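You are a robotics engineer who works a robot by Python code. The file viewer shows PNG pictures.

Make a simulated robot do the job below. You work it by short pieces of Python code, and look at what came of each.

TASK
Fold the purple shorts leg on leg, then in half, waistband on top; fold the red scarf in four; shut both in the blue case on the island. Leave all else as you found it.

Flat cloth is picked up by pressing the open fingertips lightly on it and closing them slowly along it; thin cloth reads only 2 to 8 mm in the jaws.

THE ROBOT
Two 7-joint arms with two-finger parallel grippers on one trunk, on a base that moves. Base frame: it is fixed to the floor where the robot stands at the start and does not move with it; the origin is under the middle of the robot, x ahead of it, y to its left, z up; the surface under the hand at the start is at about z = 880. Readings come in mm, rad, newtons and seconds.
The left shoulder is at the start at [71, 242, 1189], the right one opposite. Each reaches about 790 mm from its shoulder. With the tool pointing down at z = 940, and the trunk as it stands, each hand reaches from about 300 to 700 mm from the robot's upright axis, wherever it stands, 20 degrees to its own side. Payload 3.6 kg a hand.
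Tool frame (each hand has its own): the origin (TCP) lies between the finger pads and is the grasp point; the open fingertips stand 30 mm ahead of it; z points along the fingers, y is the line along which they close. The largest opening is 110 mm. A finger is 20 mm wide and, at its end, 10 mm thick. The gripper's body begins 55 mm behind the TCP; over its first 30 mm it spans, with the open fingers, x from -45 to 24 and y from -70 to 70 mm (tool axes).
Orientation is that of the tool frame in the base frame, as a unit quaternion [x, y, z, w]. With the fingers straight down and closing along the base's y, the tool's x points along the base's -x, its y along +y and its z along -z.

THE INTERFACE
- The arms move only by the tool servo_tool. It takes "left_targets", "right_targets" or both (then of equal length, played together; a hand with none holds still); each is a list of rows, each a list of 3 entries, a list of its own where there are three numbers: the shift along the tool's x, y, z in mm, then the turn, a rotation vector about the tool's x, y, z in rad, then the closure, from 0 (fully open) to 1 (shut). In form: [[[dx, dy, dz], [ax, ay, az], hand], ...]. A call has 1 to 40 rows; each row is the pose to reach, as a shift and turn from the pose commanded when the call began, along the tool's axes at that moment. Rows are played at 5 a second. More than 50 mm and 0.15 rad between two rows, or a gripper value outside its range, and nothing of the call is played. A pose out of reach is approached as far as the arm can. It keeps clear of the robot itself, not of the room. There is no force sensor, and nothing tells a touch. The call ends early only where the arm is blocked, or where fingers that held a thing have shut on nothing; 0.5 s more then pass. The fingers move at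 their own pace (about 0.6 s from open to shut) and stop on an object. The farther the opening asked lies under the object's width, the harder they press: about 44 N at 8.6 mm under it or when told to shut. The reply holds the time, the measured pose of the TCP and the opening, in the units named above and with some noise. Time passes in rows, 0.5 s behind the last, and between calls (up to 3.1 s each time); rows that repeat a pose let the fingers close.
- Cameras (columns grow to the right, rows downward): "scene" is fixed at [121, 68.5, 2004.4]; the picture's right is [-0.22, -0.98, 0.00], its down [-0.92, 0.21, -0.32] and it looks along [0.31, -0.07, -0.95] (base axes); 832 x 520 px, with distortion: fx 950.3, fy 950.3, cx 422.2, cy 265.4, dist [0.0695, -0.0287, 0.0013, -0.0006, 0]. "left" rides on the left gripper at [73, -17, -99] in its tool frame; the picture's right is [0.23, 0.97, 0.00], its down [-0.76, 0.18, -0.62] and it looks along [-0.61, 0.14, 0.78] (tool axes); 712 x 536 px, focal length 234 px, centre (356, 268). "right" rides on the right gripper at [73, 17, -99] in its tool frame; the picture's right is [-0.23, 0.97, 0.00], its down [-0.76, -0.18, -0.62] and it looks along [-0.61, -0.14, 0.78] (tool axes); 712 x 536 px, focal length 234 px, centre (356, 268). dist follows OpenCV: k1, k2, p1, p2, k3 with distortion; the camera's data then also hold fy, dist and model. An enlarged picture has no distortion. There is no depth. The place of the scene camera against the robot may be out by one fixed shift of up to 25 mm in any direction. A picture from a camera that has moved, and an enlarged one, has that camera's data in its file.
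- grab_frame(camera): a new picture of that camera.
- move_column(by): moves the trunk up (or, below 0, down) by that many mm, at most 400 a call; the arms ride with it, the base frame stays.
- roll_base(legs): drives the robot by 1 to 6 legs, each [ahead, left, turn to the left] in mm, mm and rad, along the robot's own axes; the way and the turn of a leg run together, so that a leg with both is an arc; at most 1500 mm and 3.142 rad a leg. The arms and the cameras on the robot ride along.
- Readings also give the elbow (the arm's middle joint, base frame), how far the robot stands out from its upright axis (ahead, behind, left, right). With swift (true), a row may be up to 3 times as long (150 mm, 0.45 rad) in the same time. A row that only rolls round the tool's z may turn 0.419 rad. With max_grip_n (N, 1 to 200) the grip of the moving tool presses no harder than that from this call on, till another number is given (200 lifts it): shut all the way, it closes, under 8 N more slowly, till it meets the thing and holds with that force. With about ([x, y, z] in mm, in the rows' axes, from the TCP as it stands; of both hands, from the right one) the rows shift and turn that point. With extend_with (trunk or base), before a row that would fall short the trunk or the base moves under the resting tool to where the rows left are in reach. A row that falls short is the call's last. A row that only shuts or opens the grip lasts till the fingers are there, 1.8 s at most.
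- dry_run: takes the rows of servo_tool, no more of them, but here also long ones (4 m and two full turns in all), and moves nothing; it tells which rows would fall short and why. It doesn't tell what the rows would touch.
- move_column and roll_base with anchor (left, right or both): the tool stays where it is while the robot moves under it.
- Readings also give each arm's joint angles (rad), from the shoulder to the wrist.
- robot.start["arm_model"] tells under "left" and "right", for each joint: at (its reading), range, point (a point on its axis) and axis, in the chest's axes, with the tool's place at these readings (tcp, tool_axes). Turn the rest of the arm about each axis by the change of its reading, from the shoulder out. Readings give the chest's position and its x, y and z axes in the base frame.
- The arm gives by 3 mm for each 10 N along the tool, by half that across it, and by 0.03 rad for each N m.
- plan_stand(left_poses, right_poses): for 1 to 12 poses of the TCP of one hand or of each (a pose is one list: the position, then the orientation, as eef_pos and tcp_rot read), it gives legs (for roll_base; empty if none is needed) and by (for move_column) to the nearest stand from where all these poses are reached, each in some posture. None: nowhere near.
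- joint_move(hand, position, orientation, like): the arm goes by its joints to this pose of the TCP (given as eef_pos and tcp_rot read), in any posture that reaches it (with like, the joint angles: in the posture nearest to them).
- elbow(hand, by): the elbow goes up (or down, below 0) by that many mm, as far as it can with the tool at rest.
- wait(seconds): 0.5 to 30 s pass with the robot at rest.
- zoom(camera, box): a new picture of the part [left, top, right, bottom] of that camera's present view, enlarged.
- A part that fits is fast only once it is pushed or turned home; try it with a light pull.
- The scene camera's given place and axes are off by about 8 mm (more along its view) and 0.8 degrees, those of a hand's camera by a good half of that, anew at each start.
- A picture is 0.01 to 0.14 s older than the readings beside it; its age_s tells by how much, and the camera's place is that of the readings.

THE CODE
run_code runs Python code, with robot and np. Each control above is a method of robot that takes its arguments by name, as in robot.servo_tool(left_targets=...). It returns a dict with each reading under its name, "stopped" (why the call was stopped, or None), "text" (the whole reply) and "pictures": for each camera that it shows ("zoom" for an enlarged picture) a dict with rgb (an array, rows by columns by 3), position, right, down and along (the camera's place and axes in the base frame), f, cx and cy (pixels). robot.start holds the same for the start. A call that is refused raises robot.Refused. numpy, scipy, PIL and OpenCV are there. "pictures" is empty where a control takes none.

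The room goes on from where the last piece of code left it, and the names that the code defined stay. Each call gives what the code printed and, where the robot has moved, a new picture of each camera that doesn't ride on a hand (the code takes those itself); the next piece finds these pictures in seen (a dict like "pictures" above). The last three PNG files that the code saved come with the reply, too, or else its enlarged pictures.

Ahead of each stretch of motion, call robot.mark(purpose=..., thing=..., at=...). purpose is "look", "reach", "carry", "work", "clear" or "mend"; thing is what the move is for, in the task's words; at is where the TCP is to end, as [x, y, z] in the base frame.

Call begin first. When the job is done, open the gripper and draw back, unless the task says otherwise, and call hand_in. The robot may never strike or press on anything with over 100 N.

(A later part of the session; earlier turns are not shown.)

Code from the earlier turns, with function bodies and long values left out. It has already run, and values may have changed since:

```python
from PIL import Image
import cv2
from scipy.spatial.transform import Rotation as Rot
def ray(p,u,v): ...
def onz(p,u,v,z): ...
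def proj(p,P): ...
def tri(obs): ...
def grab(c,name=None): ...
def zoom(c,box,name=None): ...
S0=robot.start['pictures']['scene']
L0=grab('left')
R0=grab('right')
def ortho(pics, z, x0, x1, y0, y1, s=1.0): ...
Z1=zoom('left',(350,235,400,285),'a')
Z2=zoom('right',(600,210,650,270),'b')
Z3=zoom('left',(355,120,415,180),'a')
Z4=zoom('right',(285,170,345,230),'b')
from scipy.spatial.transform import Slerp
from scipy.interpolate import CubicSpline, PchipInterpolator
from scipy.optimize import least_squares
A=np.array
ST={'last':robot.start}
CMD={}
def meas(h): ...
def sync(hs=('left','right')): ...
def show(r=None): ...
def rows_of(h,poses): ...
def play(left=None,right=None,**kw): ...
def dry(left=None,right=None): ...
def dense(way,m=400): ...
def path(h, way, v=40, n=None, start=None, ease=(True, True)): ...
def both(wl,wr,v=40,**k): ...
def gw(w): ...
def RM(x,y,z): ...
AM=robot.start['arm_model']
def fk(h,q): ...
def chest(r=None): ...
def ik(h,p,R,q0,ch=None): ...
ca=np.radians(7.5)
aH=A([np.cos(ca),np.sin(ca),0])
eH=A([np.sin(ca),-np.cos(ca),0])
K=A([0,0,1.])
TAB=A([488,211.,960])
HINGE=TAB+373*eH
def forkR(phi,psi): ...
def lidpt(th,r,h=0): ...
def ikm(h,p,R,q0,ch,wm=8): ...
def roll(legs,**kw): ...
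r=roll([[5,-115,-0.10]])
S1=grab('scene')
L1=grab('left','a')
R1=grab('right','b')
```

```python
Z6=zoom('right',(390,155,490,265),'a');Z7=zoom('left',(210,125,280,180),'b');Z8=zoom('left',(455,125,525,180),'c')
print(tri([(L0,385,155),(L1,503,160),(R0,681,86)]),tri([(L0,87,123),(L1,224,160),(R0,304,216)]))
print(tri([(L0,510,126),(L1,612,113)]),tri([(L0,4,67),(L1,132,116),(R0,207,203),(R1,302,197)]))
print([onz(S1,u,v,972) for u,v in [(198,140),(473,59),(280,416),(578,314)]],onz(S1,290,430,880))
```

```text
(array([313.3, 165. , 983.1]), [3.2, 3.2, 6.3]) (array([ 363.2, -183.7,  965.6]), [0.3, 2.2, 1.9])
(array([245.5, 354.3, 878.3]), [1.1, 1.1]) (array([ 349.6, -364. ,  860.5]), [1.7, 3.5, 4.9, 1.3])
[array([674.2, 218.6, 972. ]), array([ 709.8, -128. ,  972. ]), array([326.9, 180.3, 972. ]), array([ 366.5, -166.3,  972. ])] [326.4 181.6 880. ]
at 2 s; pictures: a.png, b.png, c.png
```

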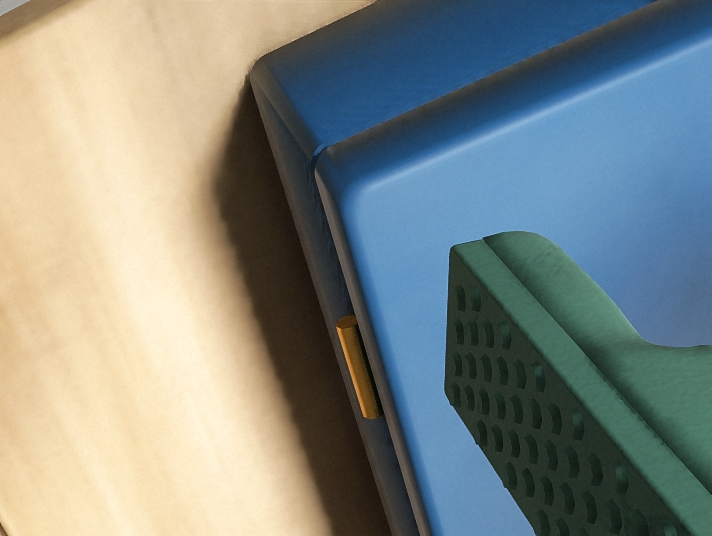

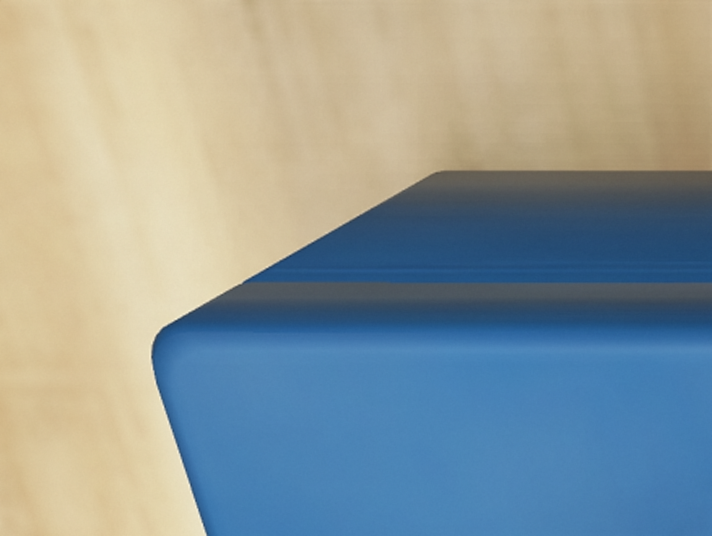

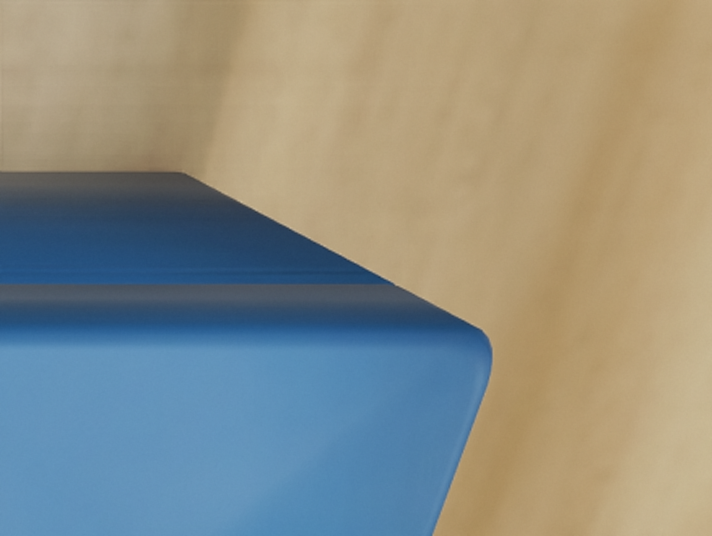

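```python
def frame(p): return np.stack([p['right'],p['down'],p['along']],1)
REFF={'left':(frame(L0),L0),'right':(frame(R0),R0),'scene':(frame(S0),S0)}
def corr(p,cam,x,F=None):
    # x: rotation vector and shift in the axes of the whole (not enlarged) camera
    F=p.get('F') if F is None else F
    if F is None: F=frame(p)
    Rw=Rot.from_rotvec(F@x[:3]).as_matrix();q=dict(p)
    q['position']=p['position']+F@x[3:6]
    for k in ('right','down','along'): q[k]=Rw@p[k]
    return q
for Zp,Fp in ((Z1,L0),(Z3,L0),(Z2,R0),(Z4,R0),(Z6,R1),(Z7,L1),(Z8,L1)): Zp['F']=frame(Fp)
print({k:(np.round(v,4).tolist() if k!='rgb' else 0) for k,v in Z7.items() if k!='F'},np.round(frame(L1).T,4).tolist())
def model(g):
    x,y,an,W,D,zs,zt,z0,tl,tz,th,ix,iy,jx,jy=g
    a=A([np.cos(an),np.sin(an),0]);e=A([np.sin(an),-np.cos(an),0]);o=A([x,y,0])
    P=lambda u,n,z:o+u*a+n*e+K*z
    return dict(bl=P(0,0,z0),sl=P(0,0,zs),tl=P(0,0,zt),br=P(0,D,z0),sr=P(0,D,zs),tr=P(0,D,zt),fl=P(W,0,zt),fr=P(W,D,zt),
      t0=P(W/2-th,-tl,tz),t1=P(W/2+th,-tl,tz),il=A([ix,iy,z0]),ir=A([jx,jy,z0]))
OBS=[('left',Z7,'br',437,171),('left',Z7,'sr',243,283),('left',Z7,'tr',147,339),('left',Z8,'bl',184,173),('left',Z8,'sl',396,285),('left',Z8,'tl',499,338),
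('left',Z3,'bl',305,172),('left',Z3,'sl',344,274),('left',Z3,'tl',373,330),('right',Z4,'br',366,149),('right',Z4,'sr',282,347),('right',Z4,'tr',242,436),
('right',Z6,'br',246,62),('right',Z6,'sr',312,155),('right',R0,'tl',683,85),('right',R0,'bl',587,84),('left',L0,'br',142,113),('left',L0,'tr',86,122),
('left',Z1,'t0',418,153),('left',Z1,'t1',361,436),('right',Z2,'t0',441,104),('right',Z2,'t1',311,432),
('left',L0,'il',510,126),('left',L1,'il',612,113),('left',L0,'ir',4,67),('left',L1,'ir',132,116),('right',R0,'ir',207,203),('right',R1,'ir',302,197),
('scene',S0,'ir',705,322),('scene',S1,'fl',197,139),('scene',S1,'fr',474,58),('scene',S1,'tl',279,417),('scene',S1,'tr',579,315),('scene',S1,'bl',290,431)]
g0=A([313,168,.13,355,352,957,972,880,20,962,30,246,354,346,-345.])
def res(x):
    g=x[:15];cs={'left':x[15:21],'right':x[21:27],'scene':x[27:33]};M=model(g);r=[]
    for cam,p,n,u,v in OBS:
        q=corr(p,cam,cs[cam]);d=np.linalg.norm(M[n]-q['position'])
        r+=list((proj(q,M[n])[0]-[u,v])/p['f']*d/1.5)
    r+=list(cs['left']/A([.008]*3+[4]*3))+list(cs['right']/A([.008]*3+[4]*3))+list(cs['scene']/A([.014]*3+[16]*3))+[(g[7]-880)/3]
    return A(r)
s=least_squares(res,np.r_[g0,np.zeros(18)],x_scale='jac')
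print(np.round(s.x[:15],3).tolist());print(np.round(s.x[15:].reshape(3,6),4).tolist());print(np.abs(s.fun[:68]).max(),np.round(s.fun[:68],1).tolist())
GC=s.x[:15];CX={'left':s.x[15:21],'right':s.x[21:27],'scene':s.x[27:33]}
M=model(GC);print(M)
q=corr(Z6,'right',CX['right']);print('barrel',onz(q,346,323,GC[5]),onz(q,372,414,GC[5]))
```

```text
{'position': [261.5, -24.1, 1289.3], 'right': [-0.1363, 0.9907, 0.0015], 'down': [0.7777, 0.106, 0.6198], 'along': [0.6138, 0.0857, -0.7849], 'f': 2282.4, 'cx': 1437.7, 'cy': 1393.6, 'age_s': 0.039, 'rgb': 0} [[-0.1363, 0.9907, 0.0015], [0.7777, 0.106, 0.6198], [0.6138, 0.0857, -0.7849]]
[316.251, 167.077, 0.122, 347.388, 349.064, 953.445, 980.409, 880.606, 18.891, 968.628, 28.836, 253.989, 353.315, 344.35, -349.345]
[[-0.0057, -0.0129, 0.009, 0.2152, 3.0605, -1.7844], [-0.002, 0.0063, -0.0031, 0.6003, -3.992, 2.4289], [0.0022, 0.0029, -0.0148, 9.7792, 5.2985, -2.0849]]
5.799539028752062 [-2.2, 0.3, -1.1, -0.0, -0.1, -0.5, 0.6, 0.1, -0.2, -0.2, -0.8, -0.3, 0.7, 1.0, 0.4, 0.3, -0.7, -0.8, -1.5, 1.1, -0.3, -0.3, 0.0, -0.3, 0.5, 0.0, -0.2, -1.0, -0.9, -0.4, 0.9, 0.2, 5.8, -0.0, -1.8, 0.5, 0.0, -0.2, 0.0, -0.4, 0.3, 0.2, -0.2, 0.1, -0.4, -0.2, 0.3, 0.2, -1.8, -0.5, 1.5, 0.8, -0.2, 0.5, 1.8, -0.4, -0.4, -0.1, -0.1, 0.5, -0.0, -0.5, -0.2, -0.4, 0.6, 0.5, 0.2, 0.1]
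{'bl': array([316.3, 167.1, 880.6]), 'sl': array([316.3, 167.1, 953.4]), 'tl': array([316.3, 167.1, 980.4]), 'br': array([ 358.7, -179.4,  880.6]), 'sr': array([ 358.7, -179.4,  953.4]), 'tr': array([ 358.7, -179.4,  980.4]), 'fl': array([661.1, 209.4, 980.4]), 'fr': array([ 703.5, -137.1,  980.4]), 't0': array([457.7, 203.5, 968.6]), 't1': array([515. , 210.5, 968.6]), 'il': array([254. , 353.3, 880.6]), 'ir': array([ 344.4, -349.3,  880.6])}
barrel [ 407.3 -176.9  953.4] [ 437.7 -173.5  953.4]
at 2 s; pictures: none, as the robot has not moved
```

```python
ca=GC[2];aH=A([np.cos(ca),np.sin(ca),0]);eH=A([np.sin(ca),-np.cos(ca),0])
HINGE=A([GC[0],GC[1],GC[5]])+aH*GC[3]/2+eH*(GC[4]+3)
def fork(th,r,h,phi,psi,w,u=0):
    R=forkR(phi,psi);m=R.as_matrix()
    return (lidpt(th,r,h)+u*aH-30*m[:,2]-w/2*m[:,1],R,gw(w))
def forkarc(th,phi,psi,w):
    return fork(th,332,min(0,8-39*np.tan(np.radians(phi-th))),phi,psi,w)
def down(yaw=0,pitch=0,roll=0):
    # fingers down; yaw about the vertical; pitch>0 leans the fingers ahead; roll>0 leans them to the left
    return Rot.from_rotvec([0,0,yaw])*Rot.from_rotvec([0,-pitch,0])*Rot.from_rotvec([roll,0,0])*Rot.from_quat([0,1,0,0])
def body(p,pose=None):
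    x,y,t=pose or ST['last']['robot x, y, heading'];return A([x,y,0])+Rot.from_rotvec([0,0,t]).apply(p)
PRE=fork(0,402,-5,35,35,72)
seq=[fork(0,380,110,55,25,85),PRE,fork(0,362,-11,35,35,72),fork(0,362,22,37,35,72),forkarc(8,40,32,64),forkarc(25,45,30,54),forkarc(50,53,30,45),forkarc(75,62,30,43),forkarc(90,67,30,43),forkarc(105,72,30,43)]
hd=ST['last']['robot x, y, heading'][2]
RS=(body([340,-320,1250]),down(hd,0.33),0.)
print(dry(left=seq)['text']);print(dry(right=[RS])['text'])
q=A(ST['last']['left_joint angles'])
for p,R,g in seq:
    q,e,pts,mg=ikm('left',p,R,q,chest());print(p,np.round(q,2).tolist(),round(e,1),pts[3],pts[5])
```

```text
every row is in reach
every row is in reach
[ 475.   195.3 1110.1] [1.87, 1.62, -1.5, 2.15, -1.69, 1.22, -2.58] 0.0 [ 140.9  430.6 1192.5] [ 383.3  283.6 1251.2]
[465.6 235.2 992. ] [2.23, 1.89, -2.33, 2.09, -1.24, 0.56, -2.95] 0.3 [  68.2  427.9 1132.4] [ 341.8  348.2 1081.5]
[470.4 195.5 986. ] [1.98, 1.75, -2.21, 2.16, -1.28, 0.3, -2.72] 0.2 [ 100.4  433.  1163.1] [ 346.7  308.6 1075.4]
[ 470.6  194.  1019. ] [1.98, 1.77, -2.07, 2.21, -1.5, 0.44, -2.52] 0.0 [  93.5  433.1 1164.7] [ 347.3  304.1 1112.6]
[ 475.6  164.4 1024.3] [1.99, 1.68, -2.05, 2.25, -1.7, 0.51, -2.3] 0.0 [ 122.2  432.5 1173. ] [ 360.6  274.7 1127.9]
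[ 479.8  137.5 1125.6] [2.19, 1.57, -1.84, 2.27, -1.75, 0.95, -2.22] 0.0 [ 155.3  428.1 1194.1] [ 371.3  241.4 1242. ]
[ 490.9   46.5 1242.1] [2.44, 1.12, -1.75, 2.12, -1.77, 1.27, -2.0] 0.0 [ 246.5  374.3 1292.3] [ 384.6  133.2 1373.5]
[ 507.   -84.5 1307.2] [2.53, 0.57, -1.73, 1.75, -1.74, 1.44, -1.96] 0.0 [ 303.5  244.2 1386.6] [ 403.3  -19.4 1452.5]
[ 517.8 -172.6 1317.8] [2.52, 0.24, -1.74, 1.44, -1.72, 1.51, -2.02] 0.0 [ 316.5  144.7 1408.4] [ 415.7 -120.4 1469.2]
[ 528.6 -260.7 1305.5] [2.42, -0.1, -1.69, 1.03, -1.84, 1.66, -2.18] 0.0 [ 323.5   37.1 1385.5] [ 428.1 -221.7 1462. ]
at 2 s; pictures: scene
```

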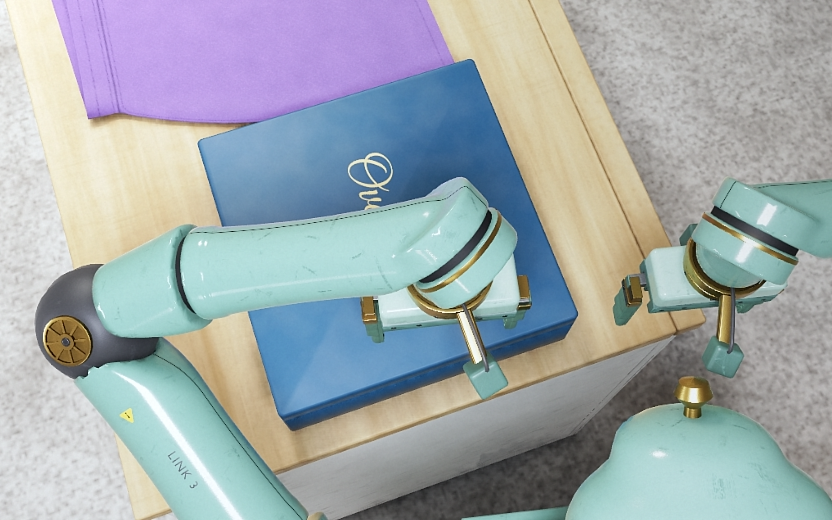

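```python
PRE=fork(0,398,-4,37,35,72)
robot.mark(purpose='reach',thing='tab of the blue case',at=PRE[0].tolist())
l,r_=both([fork(0,375,95,52,27,82),PRE],[RS],v=42);print(len(l))
play(l,r_);show()
def G(c,name=None): return corr(grab(c,name),c,CX[c])
def mark_on(p,pts,name,lines=()):
    im=p['rgb'].copy()
    for uv in proj(p,pts): cv2.drawMarker(im,tuple(int(round(x)) for x in uv),(255,0,0),cv2.MARKER_CROSS,9,1)
    Image.fromarray(im).save(name+'.png')
L2r=grab('left');L2=corr(L2r,'left',CX['left'])
mark_on(L2,[M['t0'],M['t1'],M['sl'],M['tl'],M['bl'],lidpt(0,352,0),lidpt(0,352,27)],'a')
R2=grab('right','b')
```

```text
13
left err [ 0.3 -0.2  0.1] rot 0.003
right err [-0.8  0.2  0.1] rot 0.003
stopped: None | t 4.9 | base [-3.2, -114.7, -0.109] | chest [50.9, -118.3, 1190.4] [0.9843, -0.101, -0.1444] [-304.0, 459.0]
  left [466.5, 229.5, 993.1] [-0.186, 0.843, -0.409, 0.296] w 72.2 elbow [84.9, 433.1, 1178.9] q [1.695, 1.792, -1.909, 2.115, -1.023, 0.374, -3.014]
  right [299.2, -469.8, 1250.1] [0.052, 0.985, -0.009, 0.164] w 109.9 elbow [65.1, -654.0, 1297.0] q [2.965, 1.264, -1.995, 2.196, -1.895, 2.248, -3.018]
at 5 s; pictures: scene, a.png, b.png
```

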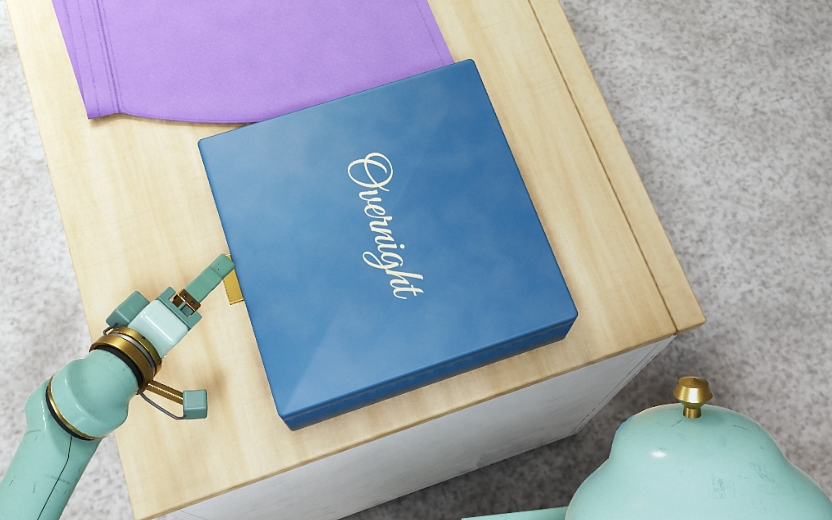

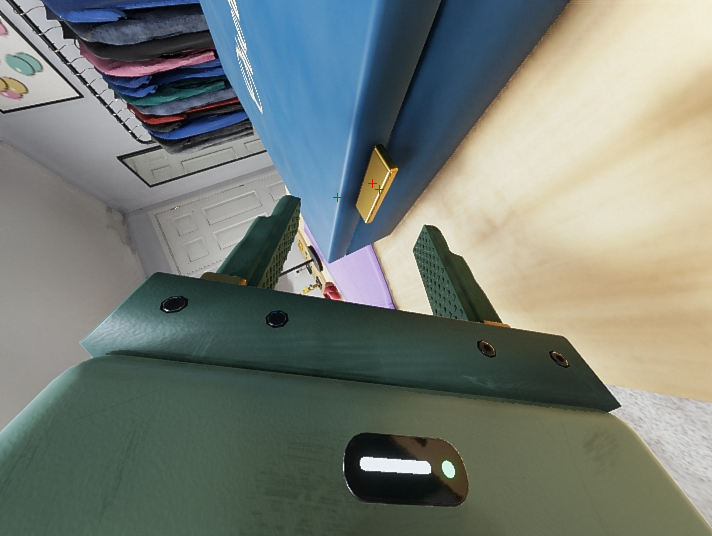

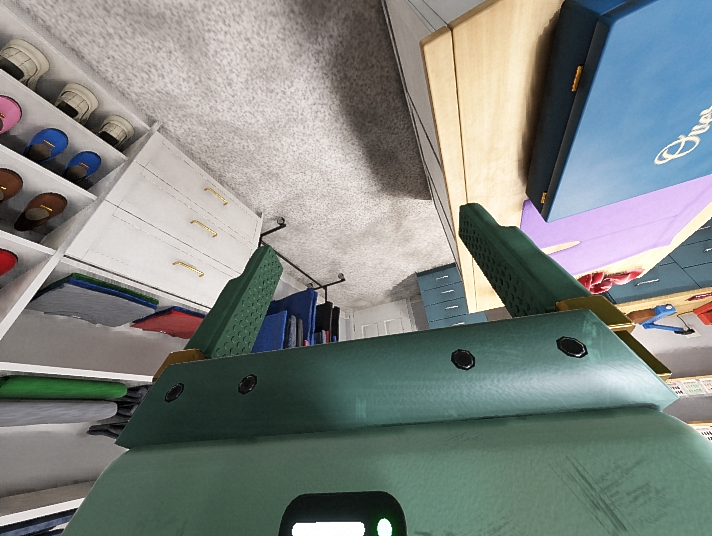

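```python
Z9=zoom('left',(310,130,470,270),'a');Z10=zoom('right',(500,170,712,330),'b');Z11=zoom('left',(280,220,410,320),'c')
print(proj(L2,[M['t0'],M['t1'],M['fl'],lidpt(0,352,0),lidpt(0,352,27)]))
```

```text
[[378.7 189. ]
 [358.8 232.9]
 [324.8 267.8]
 [372.1 183.3]
 [336.9 197.4]]
at 5 s; pictures: a.png, b.png, c.png
```

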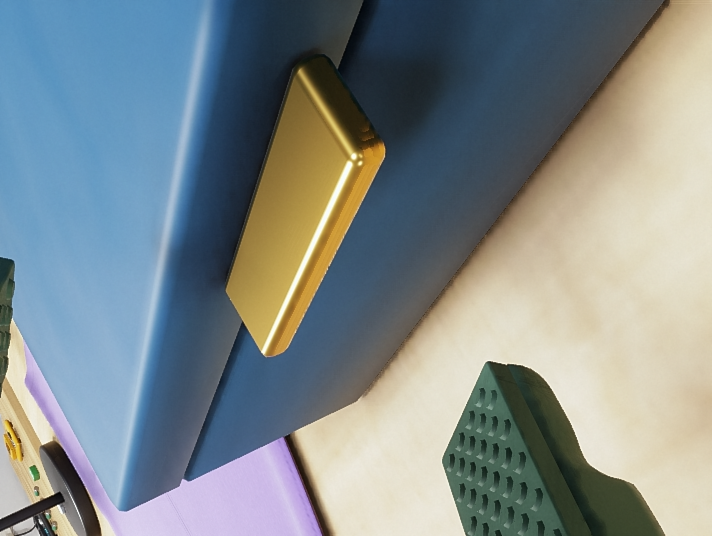

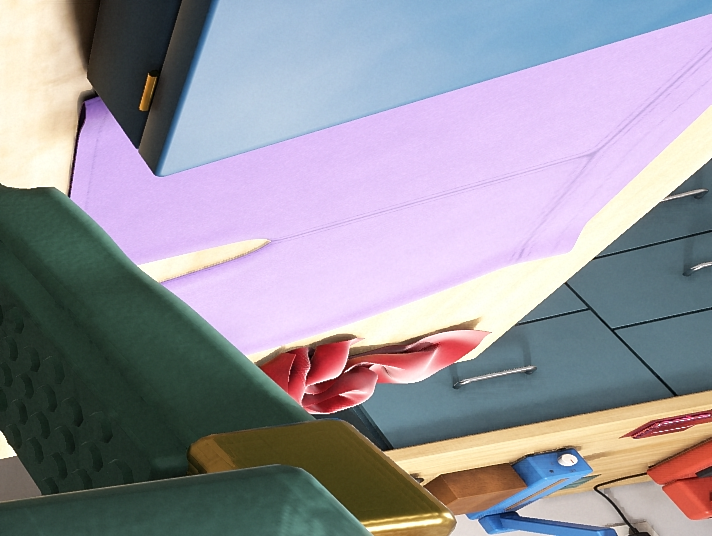

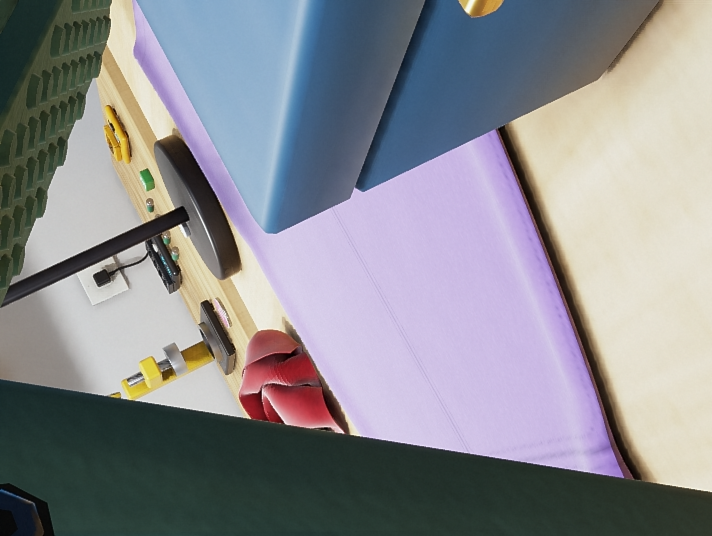

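```python
def model(g):
    x,y,an,W,D,zs,zt,z0,tl,tz,th,ix,iy,jx,jy,tk=g
    a=A([np.cos(an),np.sin(an),0]);e=A([np.sin(an),-np.cos(an),0]);o=A([x,y,0])
    P=lambda u,n,z:o+u*a+n*e+K*z
    return dict(bl=P(0,0,z0),sl=P(0,0,zs),tl=P(0,0,zt),br=P(0,D,z0),sr=P(0,D,zs),tr=P(0,D,zt),fl=P(W,0,zt),fr=P(W,D,zt),fls=P(W,0,zs),flb=P(W,0,z0),frs=P(W,D,zs),frb=P(W,D,z0),
      t0=P(W/2-th,-tl,tz),t1=P(W/2+th,-tl,tz),t0b=P(W/2-th,-tl,tz-tk),r0=P(W/2-th,0,tz),r1=P(W/2+th,0,tz),il=A([ix,iy,z0]),ir=A([jx,jy,z0]))
OB2=[o for o in OBS if not(o[1] is L0 and o[2]=='br')]+[('left',Z9,'t0',361,159),('left',Z9,'t1',266,359),('left',Z9,'t0b',389,146),('left',Z9,'r0',297,62),('left',Z9,'r1',226,291),('left',Z9,'fl',117,514),('left',Z9,'fls',186,481),('left',Z9,'flb',360,400),
 ('right',Z10,'fr',158,178),('right',Z10,'frs',139,149),('right',Z10,'frb',87,78)]
grp={id(L0):0,id(Z1):0,id(Z3):0,id(L1):1,id(Z7):1,id(Z8):1,id(Z9):2,id(R0):3,id(Z2):3,id(Z4):3,id(R1):4,id(Z6):4,id(Z10):5}
def res(x):
    g=x[:16];cs={'left':x[16:22],'right':x[22:28],'scene':x[28:34]};off=x[34:].reshape(6,6);M=model(g);r=[]
    for cam,p,n,u,v in OB2:
        c=cs[cam]+(off[grp[id(p)]] if id(p) in grp else 0)
        q=corr(p,cam,c);d=np.linalg.norm(M[n]-q['position'])
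        r+=list((proj(q,M[n])[0]-[u,v])/p['f']*d/1.2)
    r+=list(cs['left']/A([.008]*3+[4]*3))+list(cs['right']/A([.008]*3+[4]*3))+list(cs['scene']/A([.014]*3+[16]*3))+[(g[7]-880)/3]+list((off/A([.005]*3+[2.5]*3)).ravel())
    return A(r)
s=least_squares(res,np.r_[GC[:15],6,np.zeros(18+36)],x_scale='jac')
print(np.round(s.x[:16],3).tolist());print(np.round(s.x[16:].reshape(-1,6),4).tolist());print(np.round(s.fun[:2*len(OB2)],1).tolist())
GC=s.x[:16];CX={'left':s.x[16:22],'right':s.x[22:28],'scene':s.x[28:34]};OFF=s.x[34:].reshape(6,6);M=model(GC)
print('offset of this view, base axes',frame(Z9)@OFF[2,3:],frame(Z9)@CX['left'][3:])
# finger tip corners as the camera sees them against the told tool pose
p,R=meas('left');m=R.as_matrix();w=ST['last']['left_width']
tips=[p+30*m[:,2]+sy*w/2*m[:,1]+sx*10*m[:,0] for sy in(1,-1) for sx in (1,-1)]
print(proj(Z9,tips),proj(corr(Z9,'left',CX['left']),tips))
q=corr(Z9,'left',CX['left']+OFF[2])
for uv,t in (((489,362),tips[0]),((442,460),tips[1])):
    o,d=ray(q,*uv);print('tip seen - told',o+d*((t-o)@d)-t)
```

```text
[314.866, 161.208, 0.126, 343.705, 345.648, 953.754, 980.751, 878.976, 17.944, 968.019, 28.866, 251.795, 347.253, 344.664, -354.441, 5.078]
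[[-0.0002, -0.0087, 0.0043, -5.2006, 2.3801, 0.2629], [-0.0012, 0.0027, -0.0066, -0.5595, -3.4386, 2.4721], [-0.0011, 0.0097, -0.0203, 6.3906, 2.7148, 5.2487], [0.002, -0.0026, 0.0013, 0.1346, -0.0175, -0.465], [-0.0013, -0.0009, 0.0014, 0.2262, -0.2488, 0.0827], [-0.0008, 0.0002, -0.001, -2.3923, 1.196, 0.485], [-0.0017, -0.001, -0.0022, -0.3396, -1.0144, 0.901], [-0.0005, 0.0016, -0.0007, 0.3106, -0.5654, 0.6933], [0.0017, 0.0005, 0.0003, -0.1895, 0.2366, -0.6286]]
[-0.8, 0.3, -0.3, 0.1, 0.8, -0.6, 0.2, 0.1, 0.3, -0.0, -0.3, -0.3, 0.9, 1.5, 0.7, 0.4, -0.7, -1.0, -0.4, 0.6, 0.2, -0.4, 0.5, -0.4, 0.3, 0.2, -0.5, -0.5, 0.1, -0.6, -0.2, 0.1, -0.4, 0.8, -0.3, -0.7, -0.3, -0.4, 0.1, -0.1, -0.5, 0.5, 0.0, -0.2, 0.0, 0.2, 0.1, -0.4, 0.1, 0.1, 0.1, 0.2, 0.3, 0.3, 0.2, -0.1, -0.3, 0.3, -0.4, -0.2, 0.2, -0.7, 0.1, 0.7, 0.2, -0.0, -0.0, 0.7, -0.0, 0.0, 0.3, 0.8, -0.4, -0.4, -0.8, -1.4, 0.4, 0.3, 0.2, 0.4, 0.0, -0.2, 0.5, 0.6, -0.6, 0.5, 0.1, -1.1]
offset of this view, base axes [ 1.2 -0.   2.4] [ 1.9 -0.2  5.4]
[[454.3 388. ]
 [410.7 485.4]
 [  5.8 291.9]
 [ -3.9 404. ]] [[494.6 371.4]
 [448.6 470.5]
 [ 47.  276.7]
 [ 34.9 390.2]]
tip seen - told [ 1.5 -1.8  2.4]
tip seen - told [ 1.5 -2.1  2.5]
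at 5 s; pictures: none, as the robot has not moved
```

```python
ca=GC[2];aH=A([np.cos(ca),np.sin(ca),0]);eH=A([np.sin(ca),-np.cos(ca),0])
HINGE=A([GC[0],GC[1],GC[5]])+aH*GC[3]/2+eH*(GC[4]+3)
def forkarc(th,phi,psi,w):
    return fork(th,329,min(0,9-38*np.tan(np.radians(phi-th))),phi,psi,w)
IN=fork(0,359,-11,36,35,72);UP=fork(0,358,26,37,35,72)
robot.mark(purpose='work',thing='lid of the blue case',at=UP[0].tolist())
l=path('left',[IN],v=18);l+=path('left',[UP],v=14,start=IN)
play(l);show()
grab('left','a');zoom('scene',(150,180,390,330),'b');
```

```text
left err [ 0.1 -0.   0.3] rot 0.005
stopped: None | t 7.0 | base [-3.1, -114.8, -0.109] | chest [51.0, -118.3, 1190.4] [0.9843, -0.1011, -0.1445] [-304.0, 459.0]
  left [467.5, 187.9, 1023.6] [-0.187, 0.845, -0.407, 0.294] w 72.2 elbow [99.0, 433.1, 1189.9] q [1.527, 1.754, -1.663, 2.244, -1.457, 0.349, -2.463]
  right [299.5, -469.7, 1249.8] [0.053, 0.985, -0.01, 0.164] w 109.9 elbow [65.1, -654.0, 1297.0] q [2.962, 1.264, -1.991, 2.197, -1.897, 2.248, -3.016]
at 7 s; pictures: scene, a.png, b.png
```

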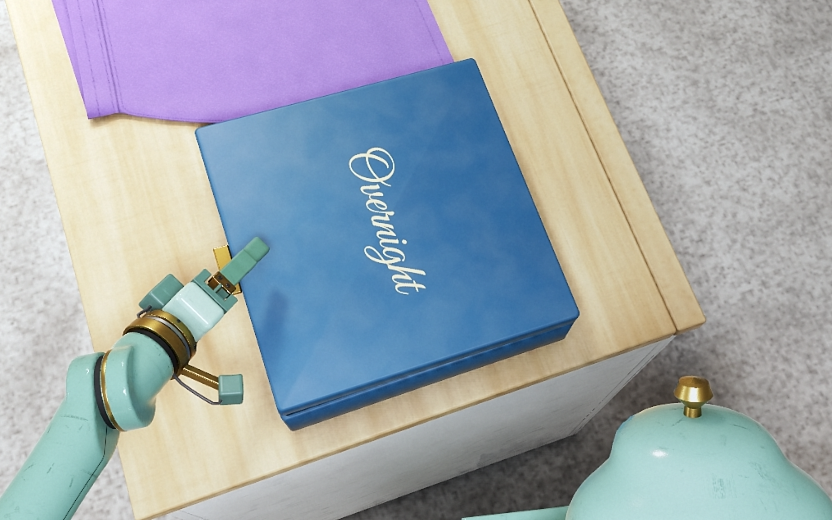

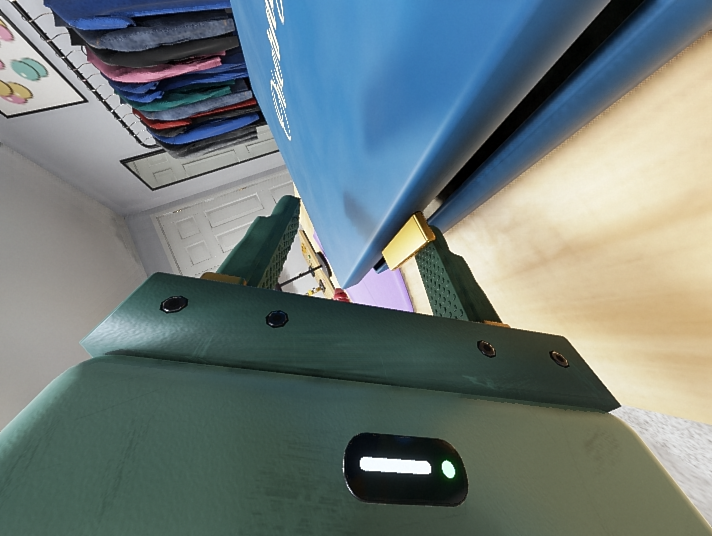

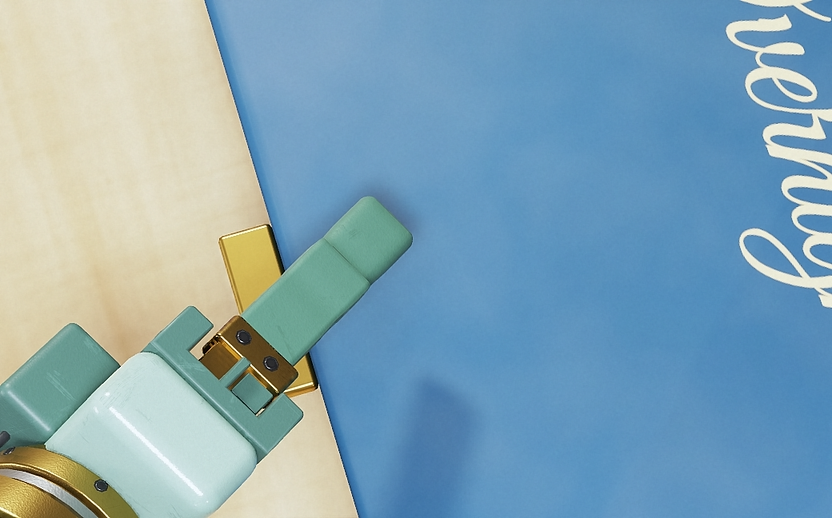

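```python
def forkarc(th,phi,psi,w,r=329,u=18):
    return fork(th,r,min(0,9-(367-r)*np.tan(np.radians(phi-th))),phi,psi,w,u)
way=[forkarc(5.5,44,34,76,r=354,u=3),forkarc(9,46,32,74,r=334,u=16)]
for th in range(15,91,5):
    way.append(forkarc(th,np.interp(th,[9,25,50,75,90],[46,50,56,63,67]),30,np.interp(th,[9,25,50,75,90],[74,60,42,41,42])))
l=path('left',way[:2],v=20,ease=(True,False));l+=path('left',way[2:],v=36,start=way[1]);print(len(l))
robot.mark(purpose='work',thing='lid of the blue case',at=way[-1][0].tolist())
play(l);show()
L3=grab('left','a');R3=grab('right','b')
```

```text
20
left err [-0.  -1.   0.4] rot 0.004
stopped: None | t 11.5 | base [-3.2, -114.8, -0.109] | chest [50.9, -118.6, 1190.9] [0.9844, -0.1011, -0.1441] [-304.0, 459.0]
  left [533.4, -172.7, 1315.3] [-0.11, 0.942, -0.176, 0.264] w 42.5 elbow [355.0, 138.0, 1362.0] q [2.3, 0.236, -1.457, 1.388, -2.079, 1.775, -2.138]
  right [299.6, -470.0, 1249.7] [0.053, 0.985, -0.01, 0.164] w 109.9 elbow [65.0, -653.8, 1298.0] q [2.962, 1.264, -1.991, 2.199, -1.897, 2.246, -3.014]
at 11 s; pictures: scene, a.png, b.png
```

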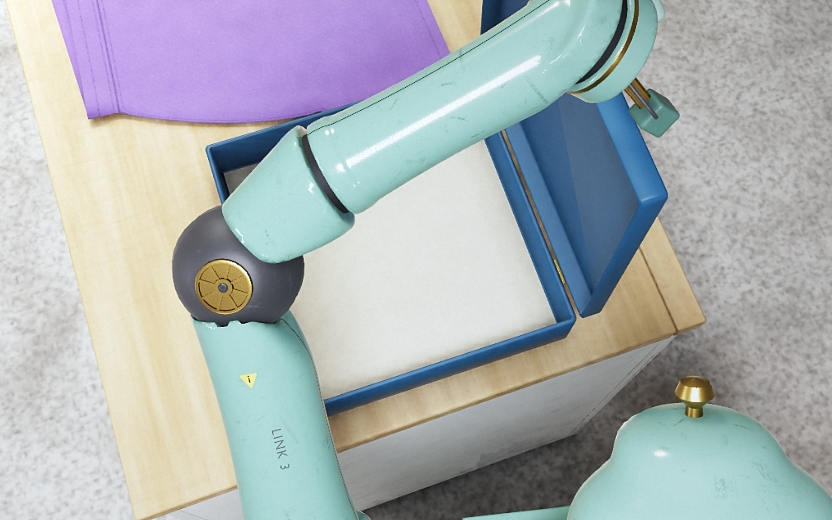

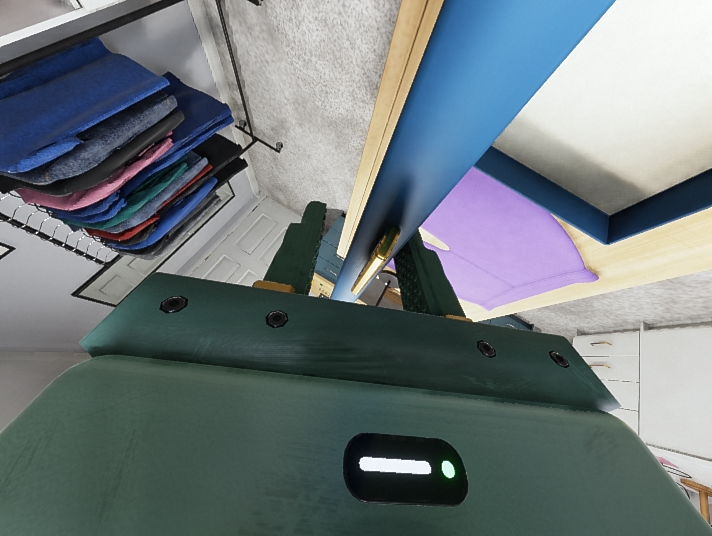

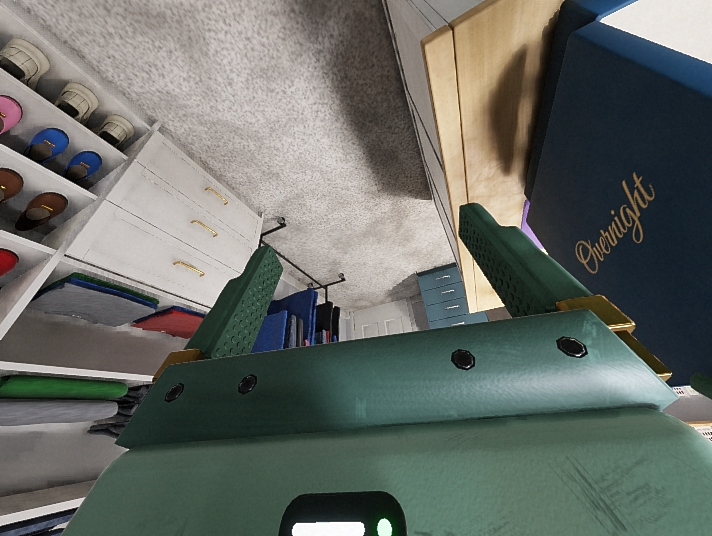

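```python
way=[forkarc(94,69,30,44),forkarc(98,71,30,60)]
robot.mark(purpose='work',thing='lid of the blue case',at=way[-1][0].tolist())
play(path('left',way,v=18));show()
L4=grab('left','a');R4=grab('right','b')
def lidangle(p,u,v):
    # angle of the lid from its near top outer corner
    best=min((np.linalg.norm(proj(p,lidpt(t,349,27)-aH*GC[3]/2)[0]-[u,v]),t) for t in np.arange(0,140,.25));return best
SC=corr(S1,'scene',CX['scene']);print(lidangle(SC,668,195))
print([(t,proj(SC,lidpt(t,349,27)-aH*GC[3]/2)[0]) for t in (90,95,100,105,110)])
```

```text
left err [-0.  -0.8  0.1] rot 0.002
stopped: None | t 13.0 | base [-3.2, -114.7, -0.109] | chest [50.9, -118.5, 1190.9] [0.9844, -0.101, -0.1441] [-304.0, 459.0]
  left [540.5, -228.6, 1314.0] [-0.102, 0.948, -0.143, 0.264] w 59.9 elbow [344.9, 67.0, 1369.0] q [2.327, 0.007, -1.513, 1.11, -2.061, 1.792, -2.231]
  right [299.6, -469.9, 1249.8] [0.053, 0.985, -0.01, 0.164] w 109.9 elbow [65.0, -653.8, 1298.0] q [2.962, 1.264, -1.991, 2.199, -1.897, 2.246, -3.014]
(np.float64(4.817954735305152), np.float64(87.75))
[(90, array([684.5, 195. ])), (95, array([718.2, 185.5])), (100, array([749.8, 177.7])), (105, array([778.9, 171.6])), (110, array([804.9, 167.2]))]
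at 13 s; pictures: scene, a.png, b.png
```

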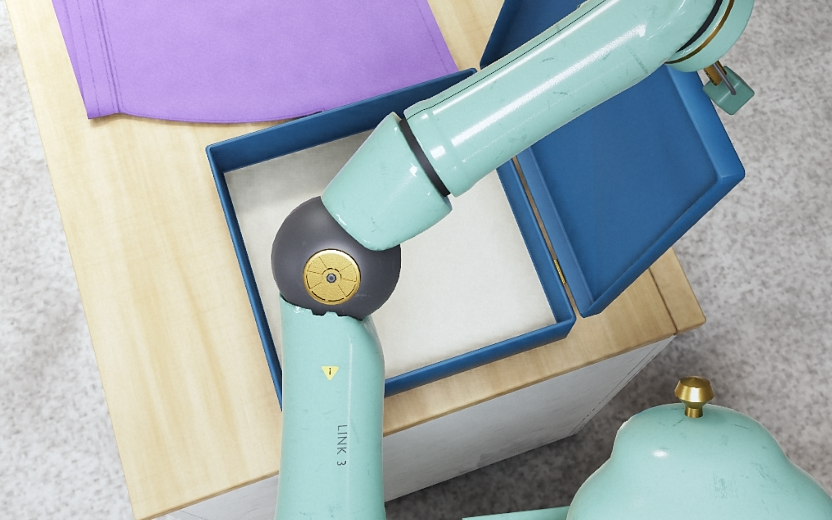

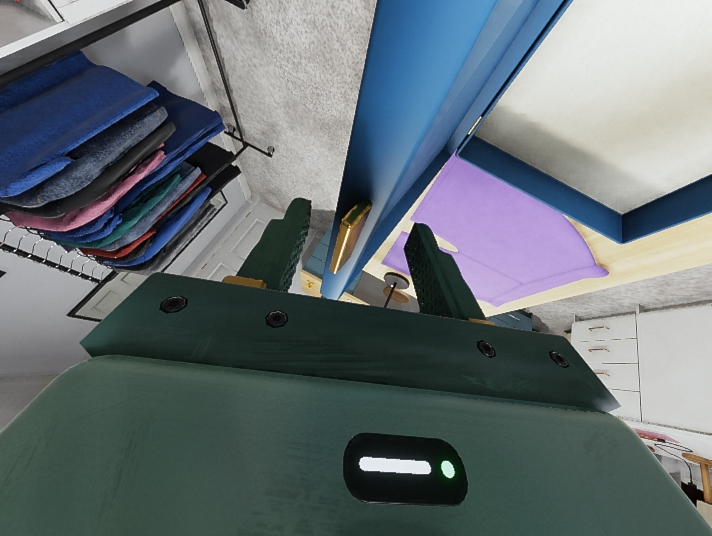

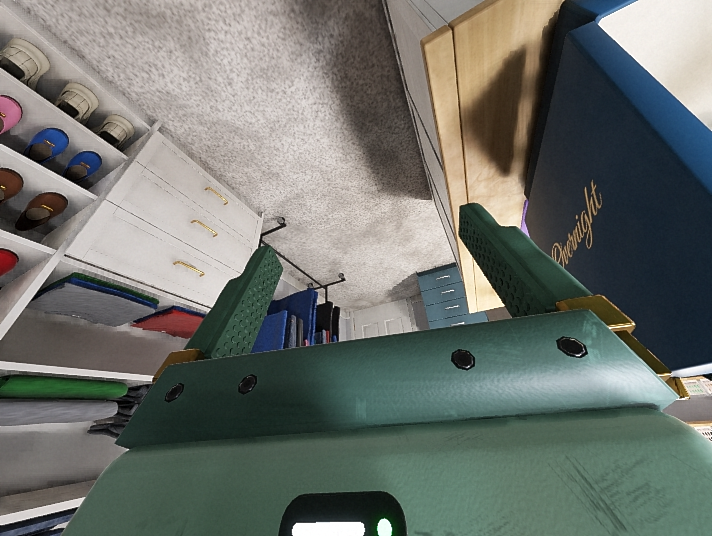

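```python
IO=A([GC[11],GC[12],0.]);ia=np.arctan2(GC[13]-GC[11],GC[12]-GC[14]);print(np.degrees(ia),np.degrees(ca))
# island axes: U along the island from its near end, V into the island from its left (long) edge
U=A([np.cos(ia),np.sin(ia),0]);V=A([np.sin(ia),-np.cos(ia),0]);ZT=880.
def W(u,v,z=ZT): return IO+u*U+v*V+z*K
def UV(P): P=A(P)-IO;return A([P@U,P@V,P[2]])
def top(p,z=ZT,u0=-50,u1=1750,v0=-100,v1=800,s=1.5,grid=100):
    # view as from the long side: up = into the island, left = along it
    us=np.arange(u1,u0,-s);vs=np.arange(v1,v0,-s);Vv,Uu=np.meshgrid(vs,us,indexing='ij')
    P=IO+Uu.reshape(-1,1)*U+Vv.reshape(-1,1)*V+z*K
    uv=proj(p,P).astype(np.float32);uv[((P-p['position'])@p['along'])<=1]=-1
    im=cv2.remap(p['rgb'],uv[:,0].reshape(Uu.shape),uv[:,1].reshape(Uu.shape),cv2.INTER_CUBIC)
    if grid:
        for u in np.arange(np.ceil(u0/grid)*grid,u1,grid):
            for v in np.arange(np.ceil(v0/grid)*grid,v1,grid):
                cv2.drawMarker(im,(int(round((u1-u)/s)),int(round((v1-v)/s))),(0,200,0),cv2.MARKER_CROSS,7,1)
            cv2.putText(im,'%d'%u,(int((u1-u)/s)-14,12),0,.4,(0,200,0),1)
        for v in np.arange(np.ceil(v0/grid)*grid,v1,grid): cv2.putText(im,'%d'%v,(2,int((v1-v)/s)+4),0,.4,(0,200,0),1)
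    return im
def ZM(c,box,name=None): return corr(zoom(c,box,name),c,CX[c])
Z12=ZM('left',(370,140,620,330),'a')
Image.fromarray(np.vstack([top(Z12),top(corr(Z10,'right',CX['right']))])).save('b.png')
print({k:UV(v) for k,v in M.items() if k in('bl','br','flb','frb','ir')})
```

```text
7.539256485629577 7.237649579029007
{'bl': array([ 38.1, 192.7, 879. ]), 'br': array([ 36.3, 538.4, 879. ]), 'flb': array([381.8, 194.5, 879. ]), 'frb': array([380. , 540.2, 879. ]), 'ir': array([ -0. , 707.8, 879. ])}
at 13 s; pictures: a.png, b.png
```

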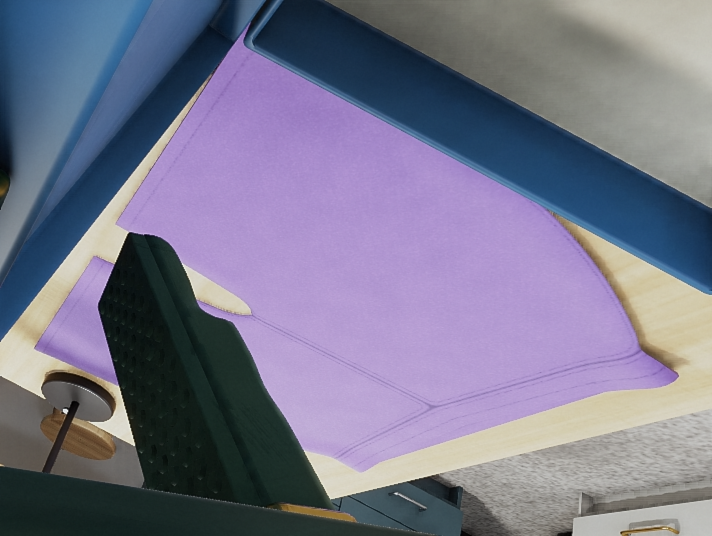

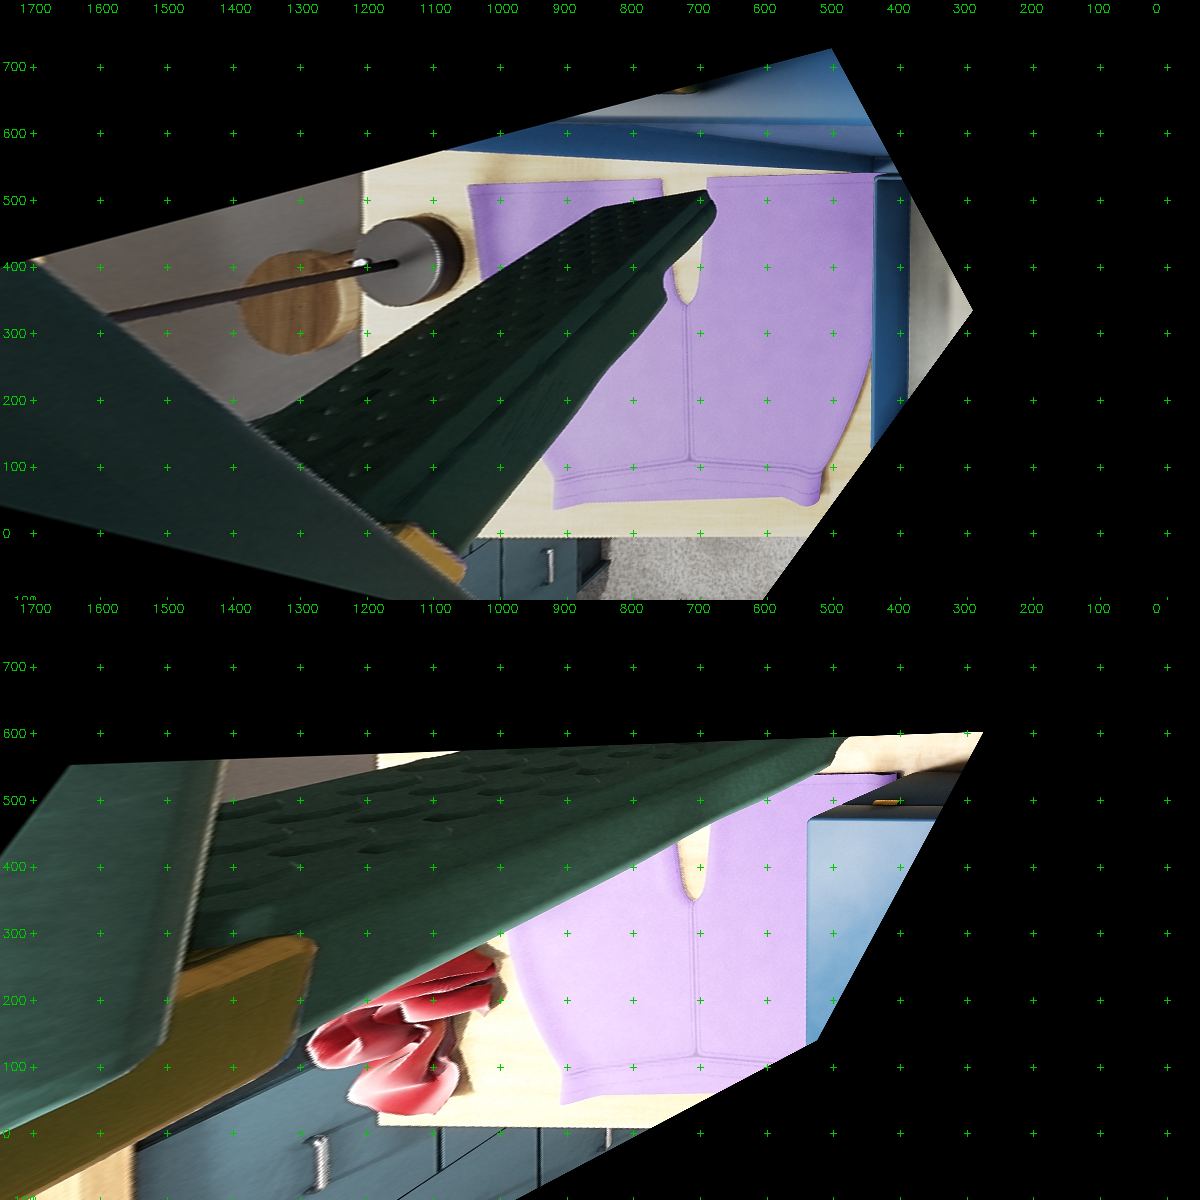

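```python
hd=ST['last']['robot x, y, heading'][2]
for pit in (0,0.45):
  for x,y in [(650,240),(720,240),(780,240),(840,240),(780,0),(780,-100),(900,240)]:
    P=body([x,y,910]);R=down(hd,pit)
    r=robot.plan_stand(left_poses=[list(P)+list(R.as_quat())])
    print(pit,x,y,r['text'].replace('\n',' | ')[:200])
r=robot.dry_run(left_targets=rows_of('left',[(body([780,240,910]),down(hd,0),0)]));print(r['text'])
r=robot.dry_run(left_targets=rows_of('left',[(body([850,240,910]),down(hd,0),0)]));print(r['text'])
```

```text
0 650 240 legs: [[0.0, 0.0, -0.262]] | by: -100.0
0 720 240 legs: [[0.0, 75.0, 0.0], [0.0, 0.0, -0.524]] | by: -200.0
0 780 240 legs: [[525.0, -450.0, 0.0]] | by: 0.0
0 840 240 legs: [[600.0, -450.0, 0.0]] | by: 0.0
0 780 0 legs: [[75.0, -150.0, 0.0], [0.0, 0.0, -0.524]] | by: -200.0
0 780 -100 legs: [[75.0, -150.0, 0.0], [0.0, 0.0, -0.524]] | by: -200.0
0 900 240 legs: [[600.0, -450.0, 0.0]] | by: -100.0
0.45 650 240 legs: [] | by: -100.0
0.45 720 240 legs: [] | by: -300.0
0.45 780 240 legs: [[0.0, 0.0, -0.262]] | by: -300.0
0.45 840 240 legs: [[0.0, 75.0, 0.0], [0.0, 0.0, -0.524]] | by: -300.0
0.45 780 0 legs: [[0.0, 0.0, -0.524]] | by: -200.0
0.45 780 -100 legs: [[75.0, -150.0, 0.0], [0.0, 0.0, -0.262]] | by: -100.0
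0.45 900 240 legs: [[525.0, -450.0, 0.0]] | by: -100.0
left hand would fall short: row 1 (row 1: joint 7 at its end (1 is at the shoulder); short by 211.0 mm and 0.262 rad; no clear posture reaches the last pose from here; it does with the base 100.0 mm ahead and 0.0 to the left and the trunk moved by -150.0; with extend_with the robot looks for a place from which the rows are in reach)
left hand would fall short: row 1 (row 1: joint 7 at its end (1 is at the shoulder); short by 291.0 mm and 0.349 rad; no clear posture reaches the last pose from here; it does with the base 200.0 mm ahead and 0.0 to the left and the trunk moved by -150.0; with extend_with the robot looks for a place from which the rows are in reach)
at 13 s; pictures: scene
```

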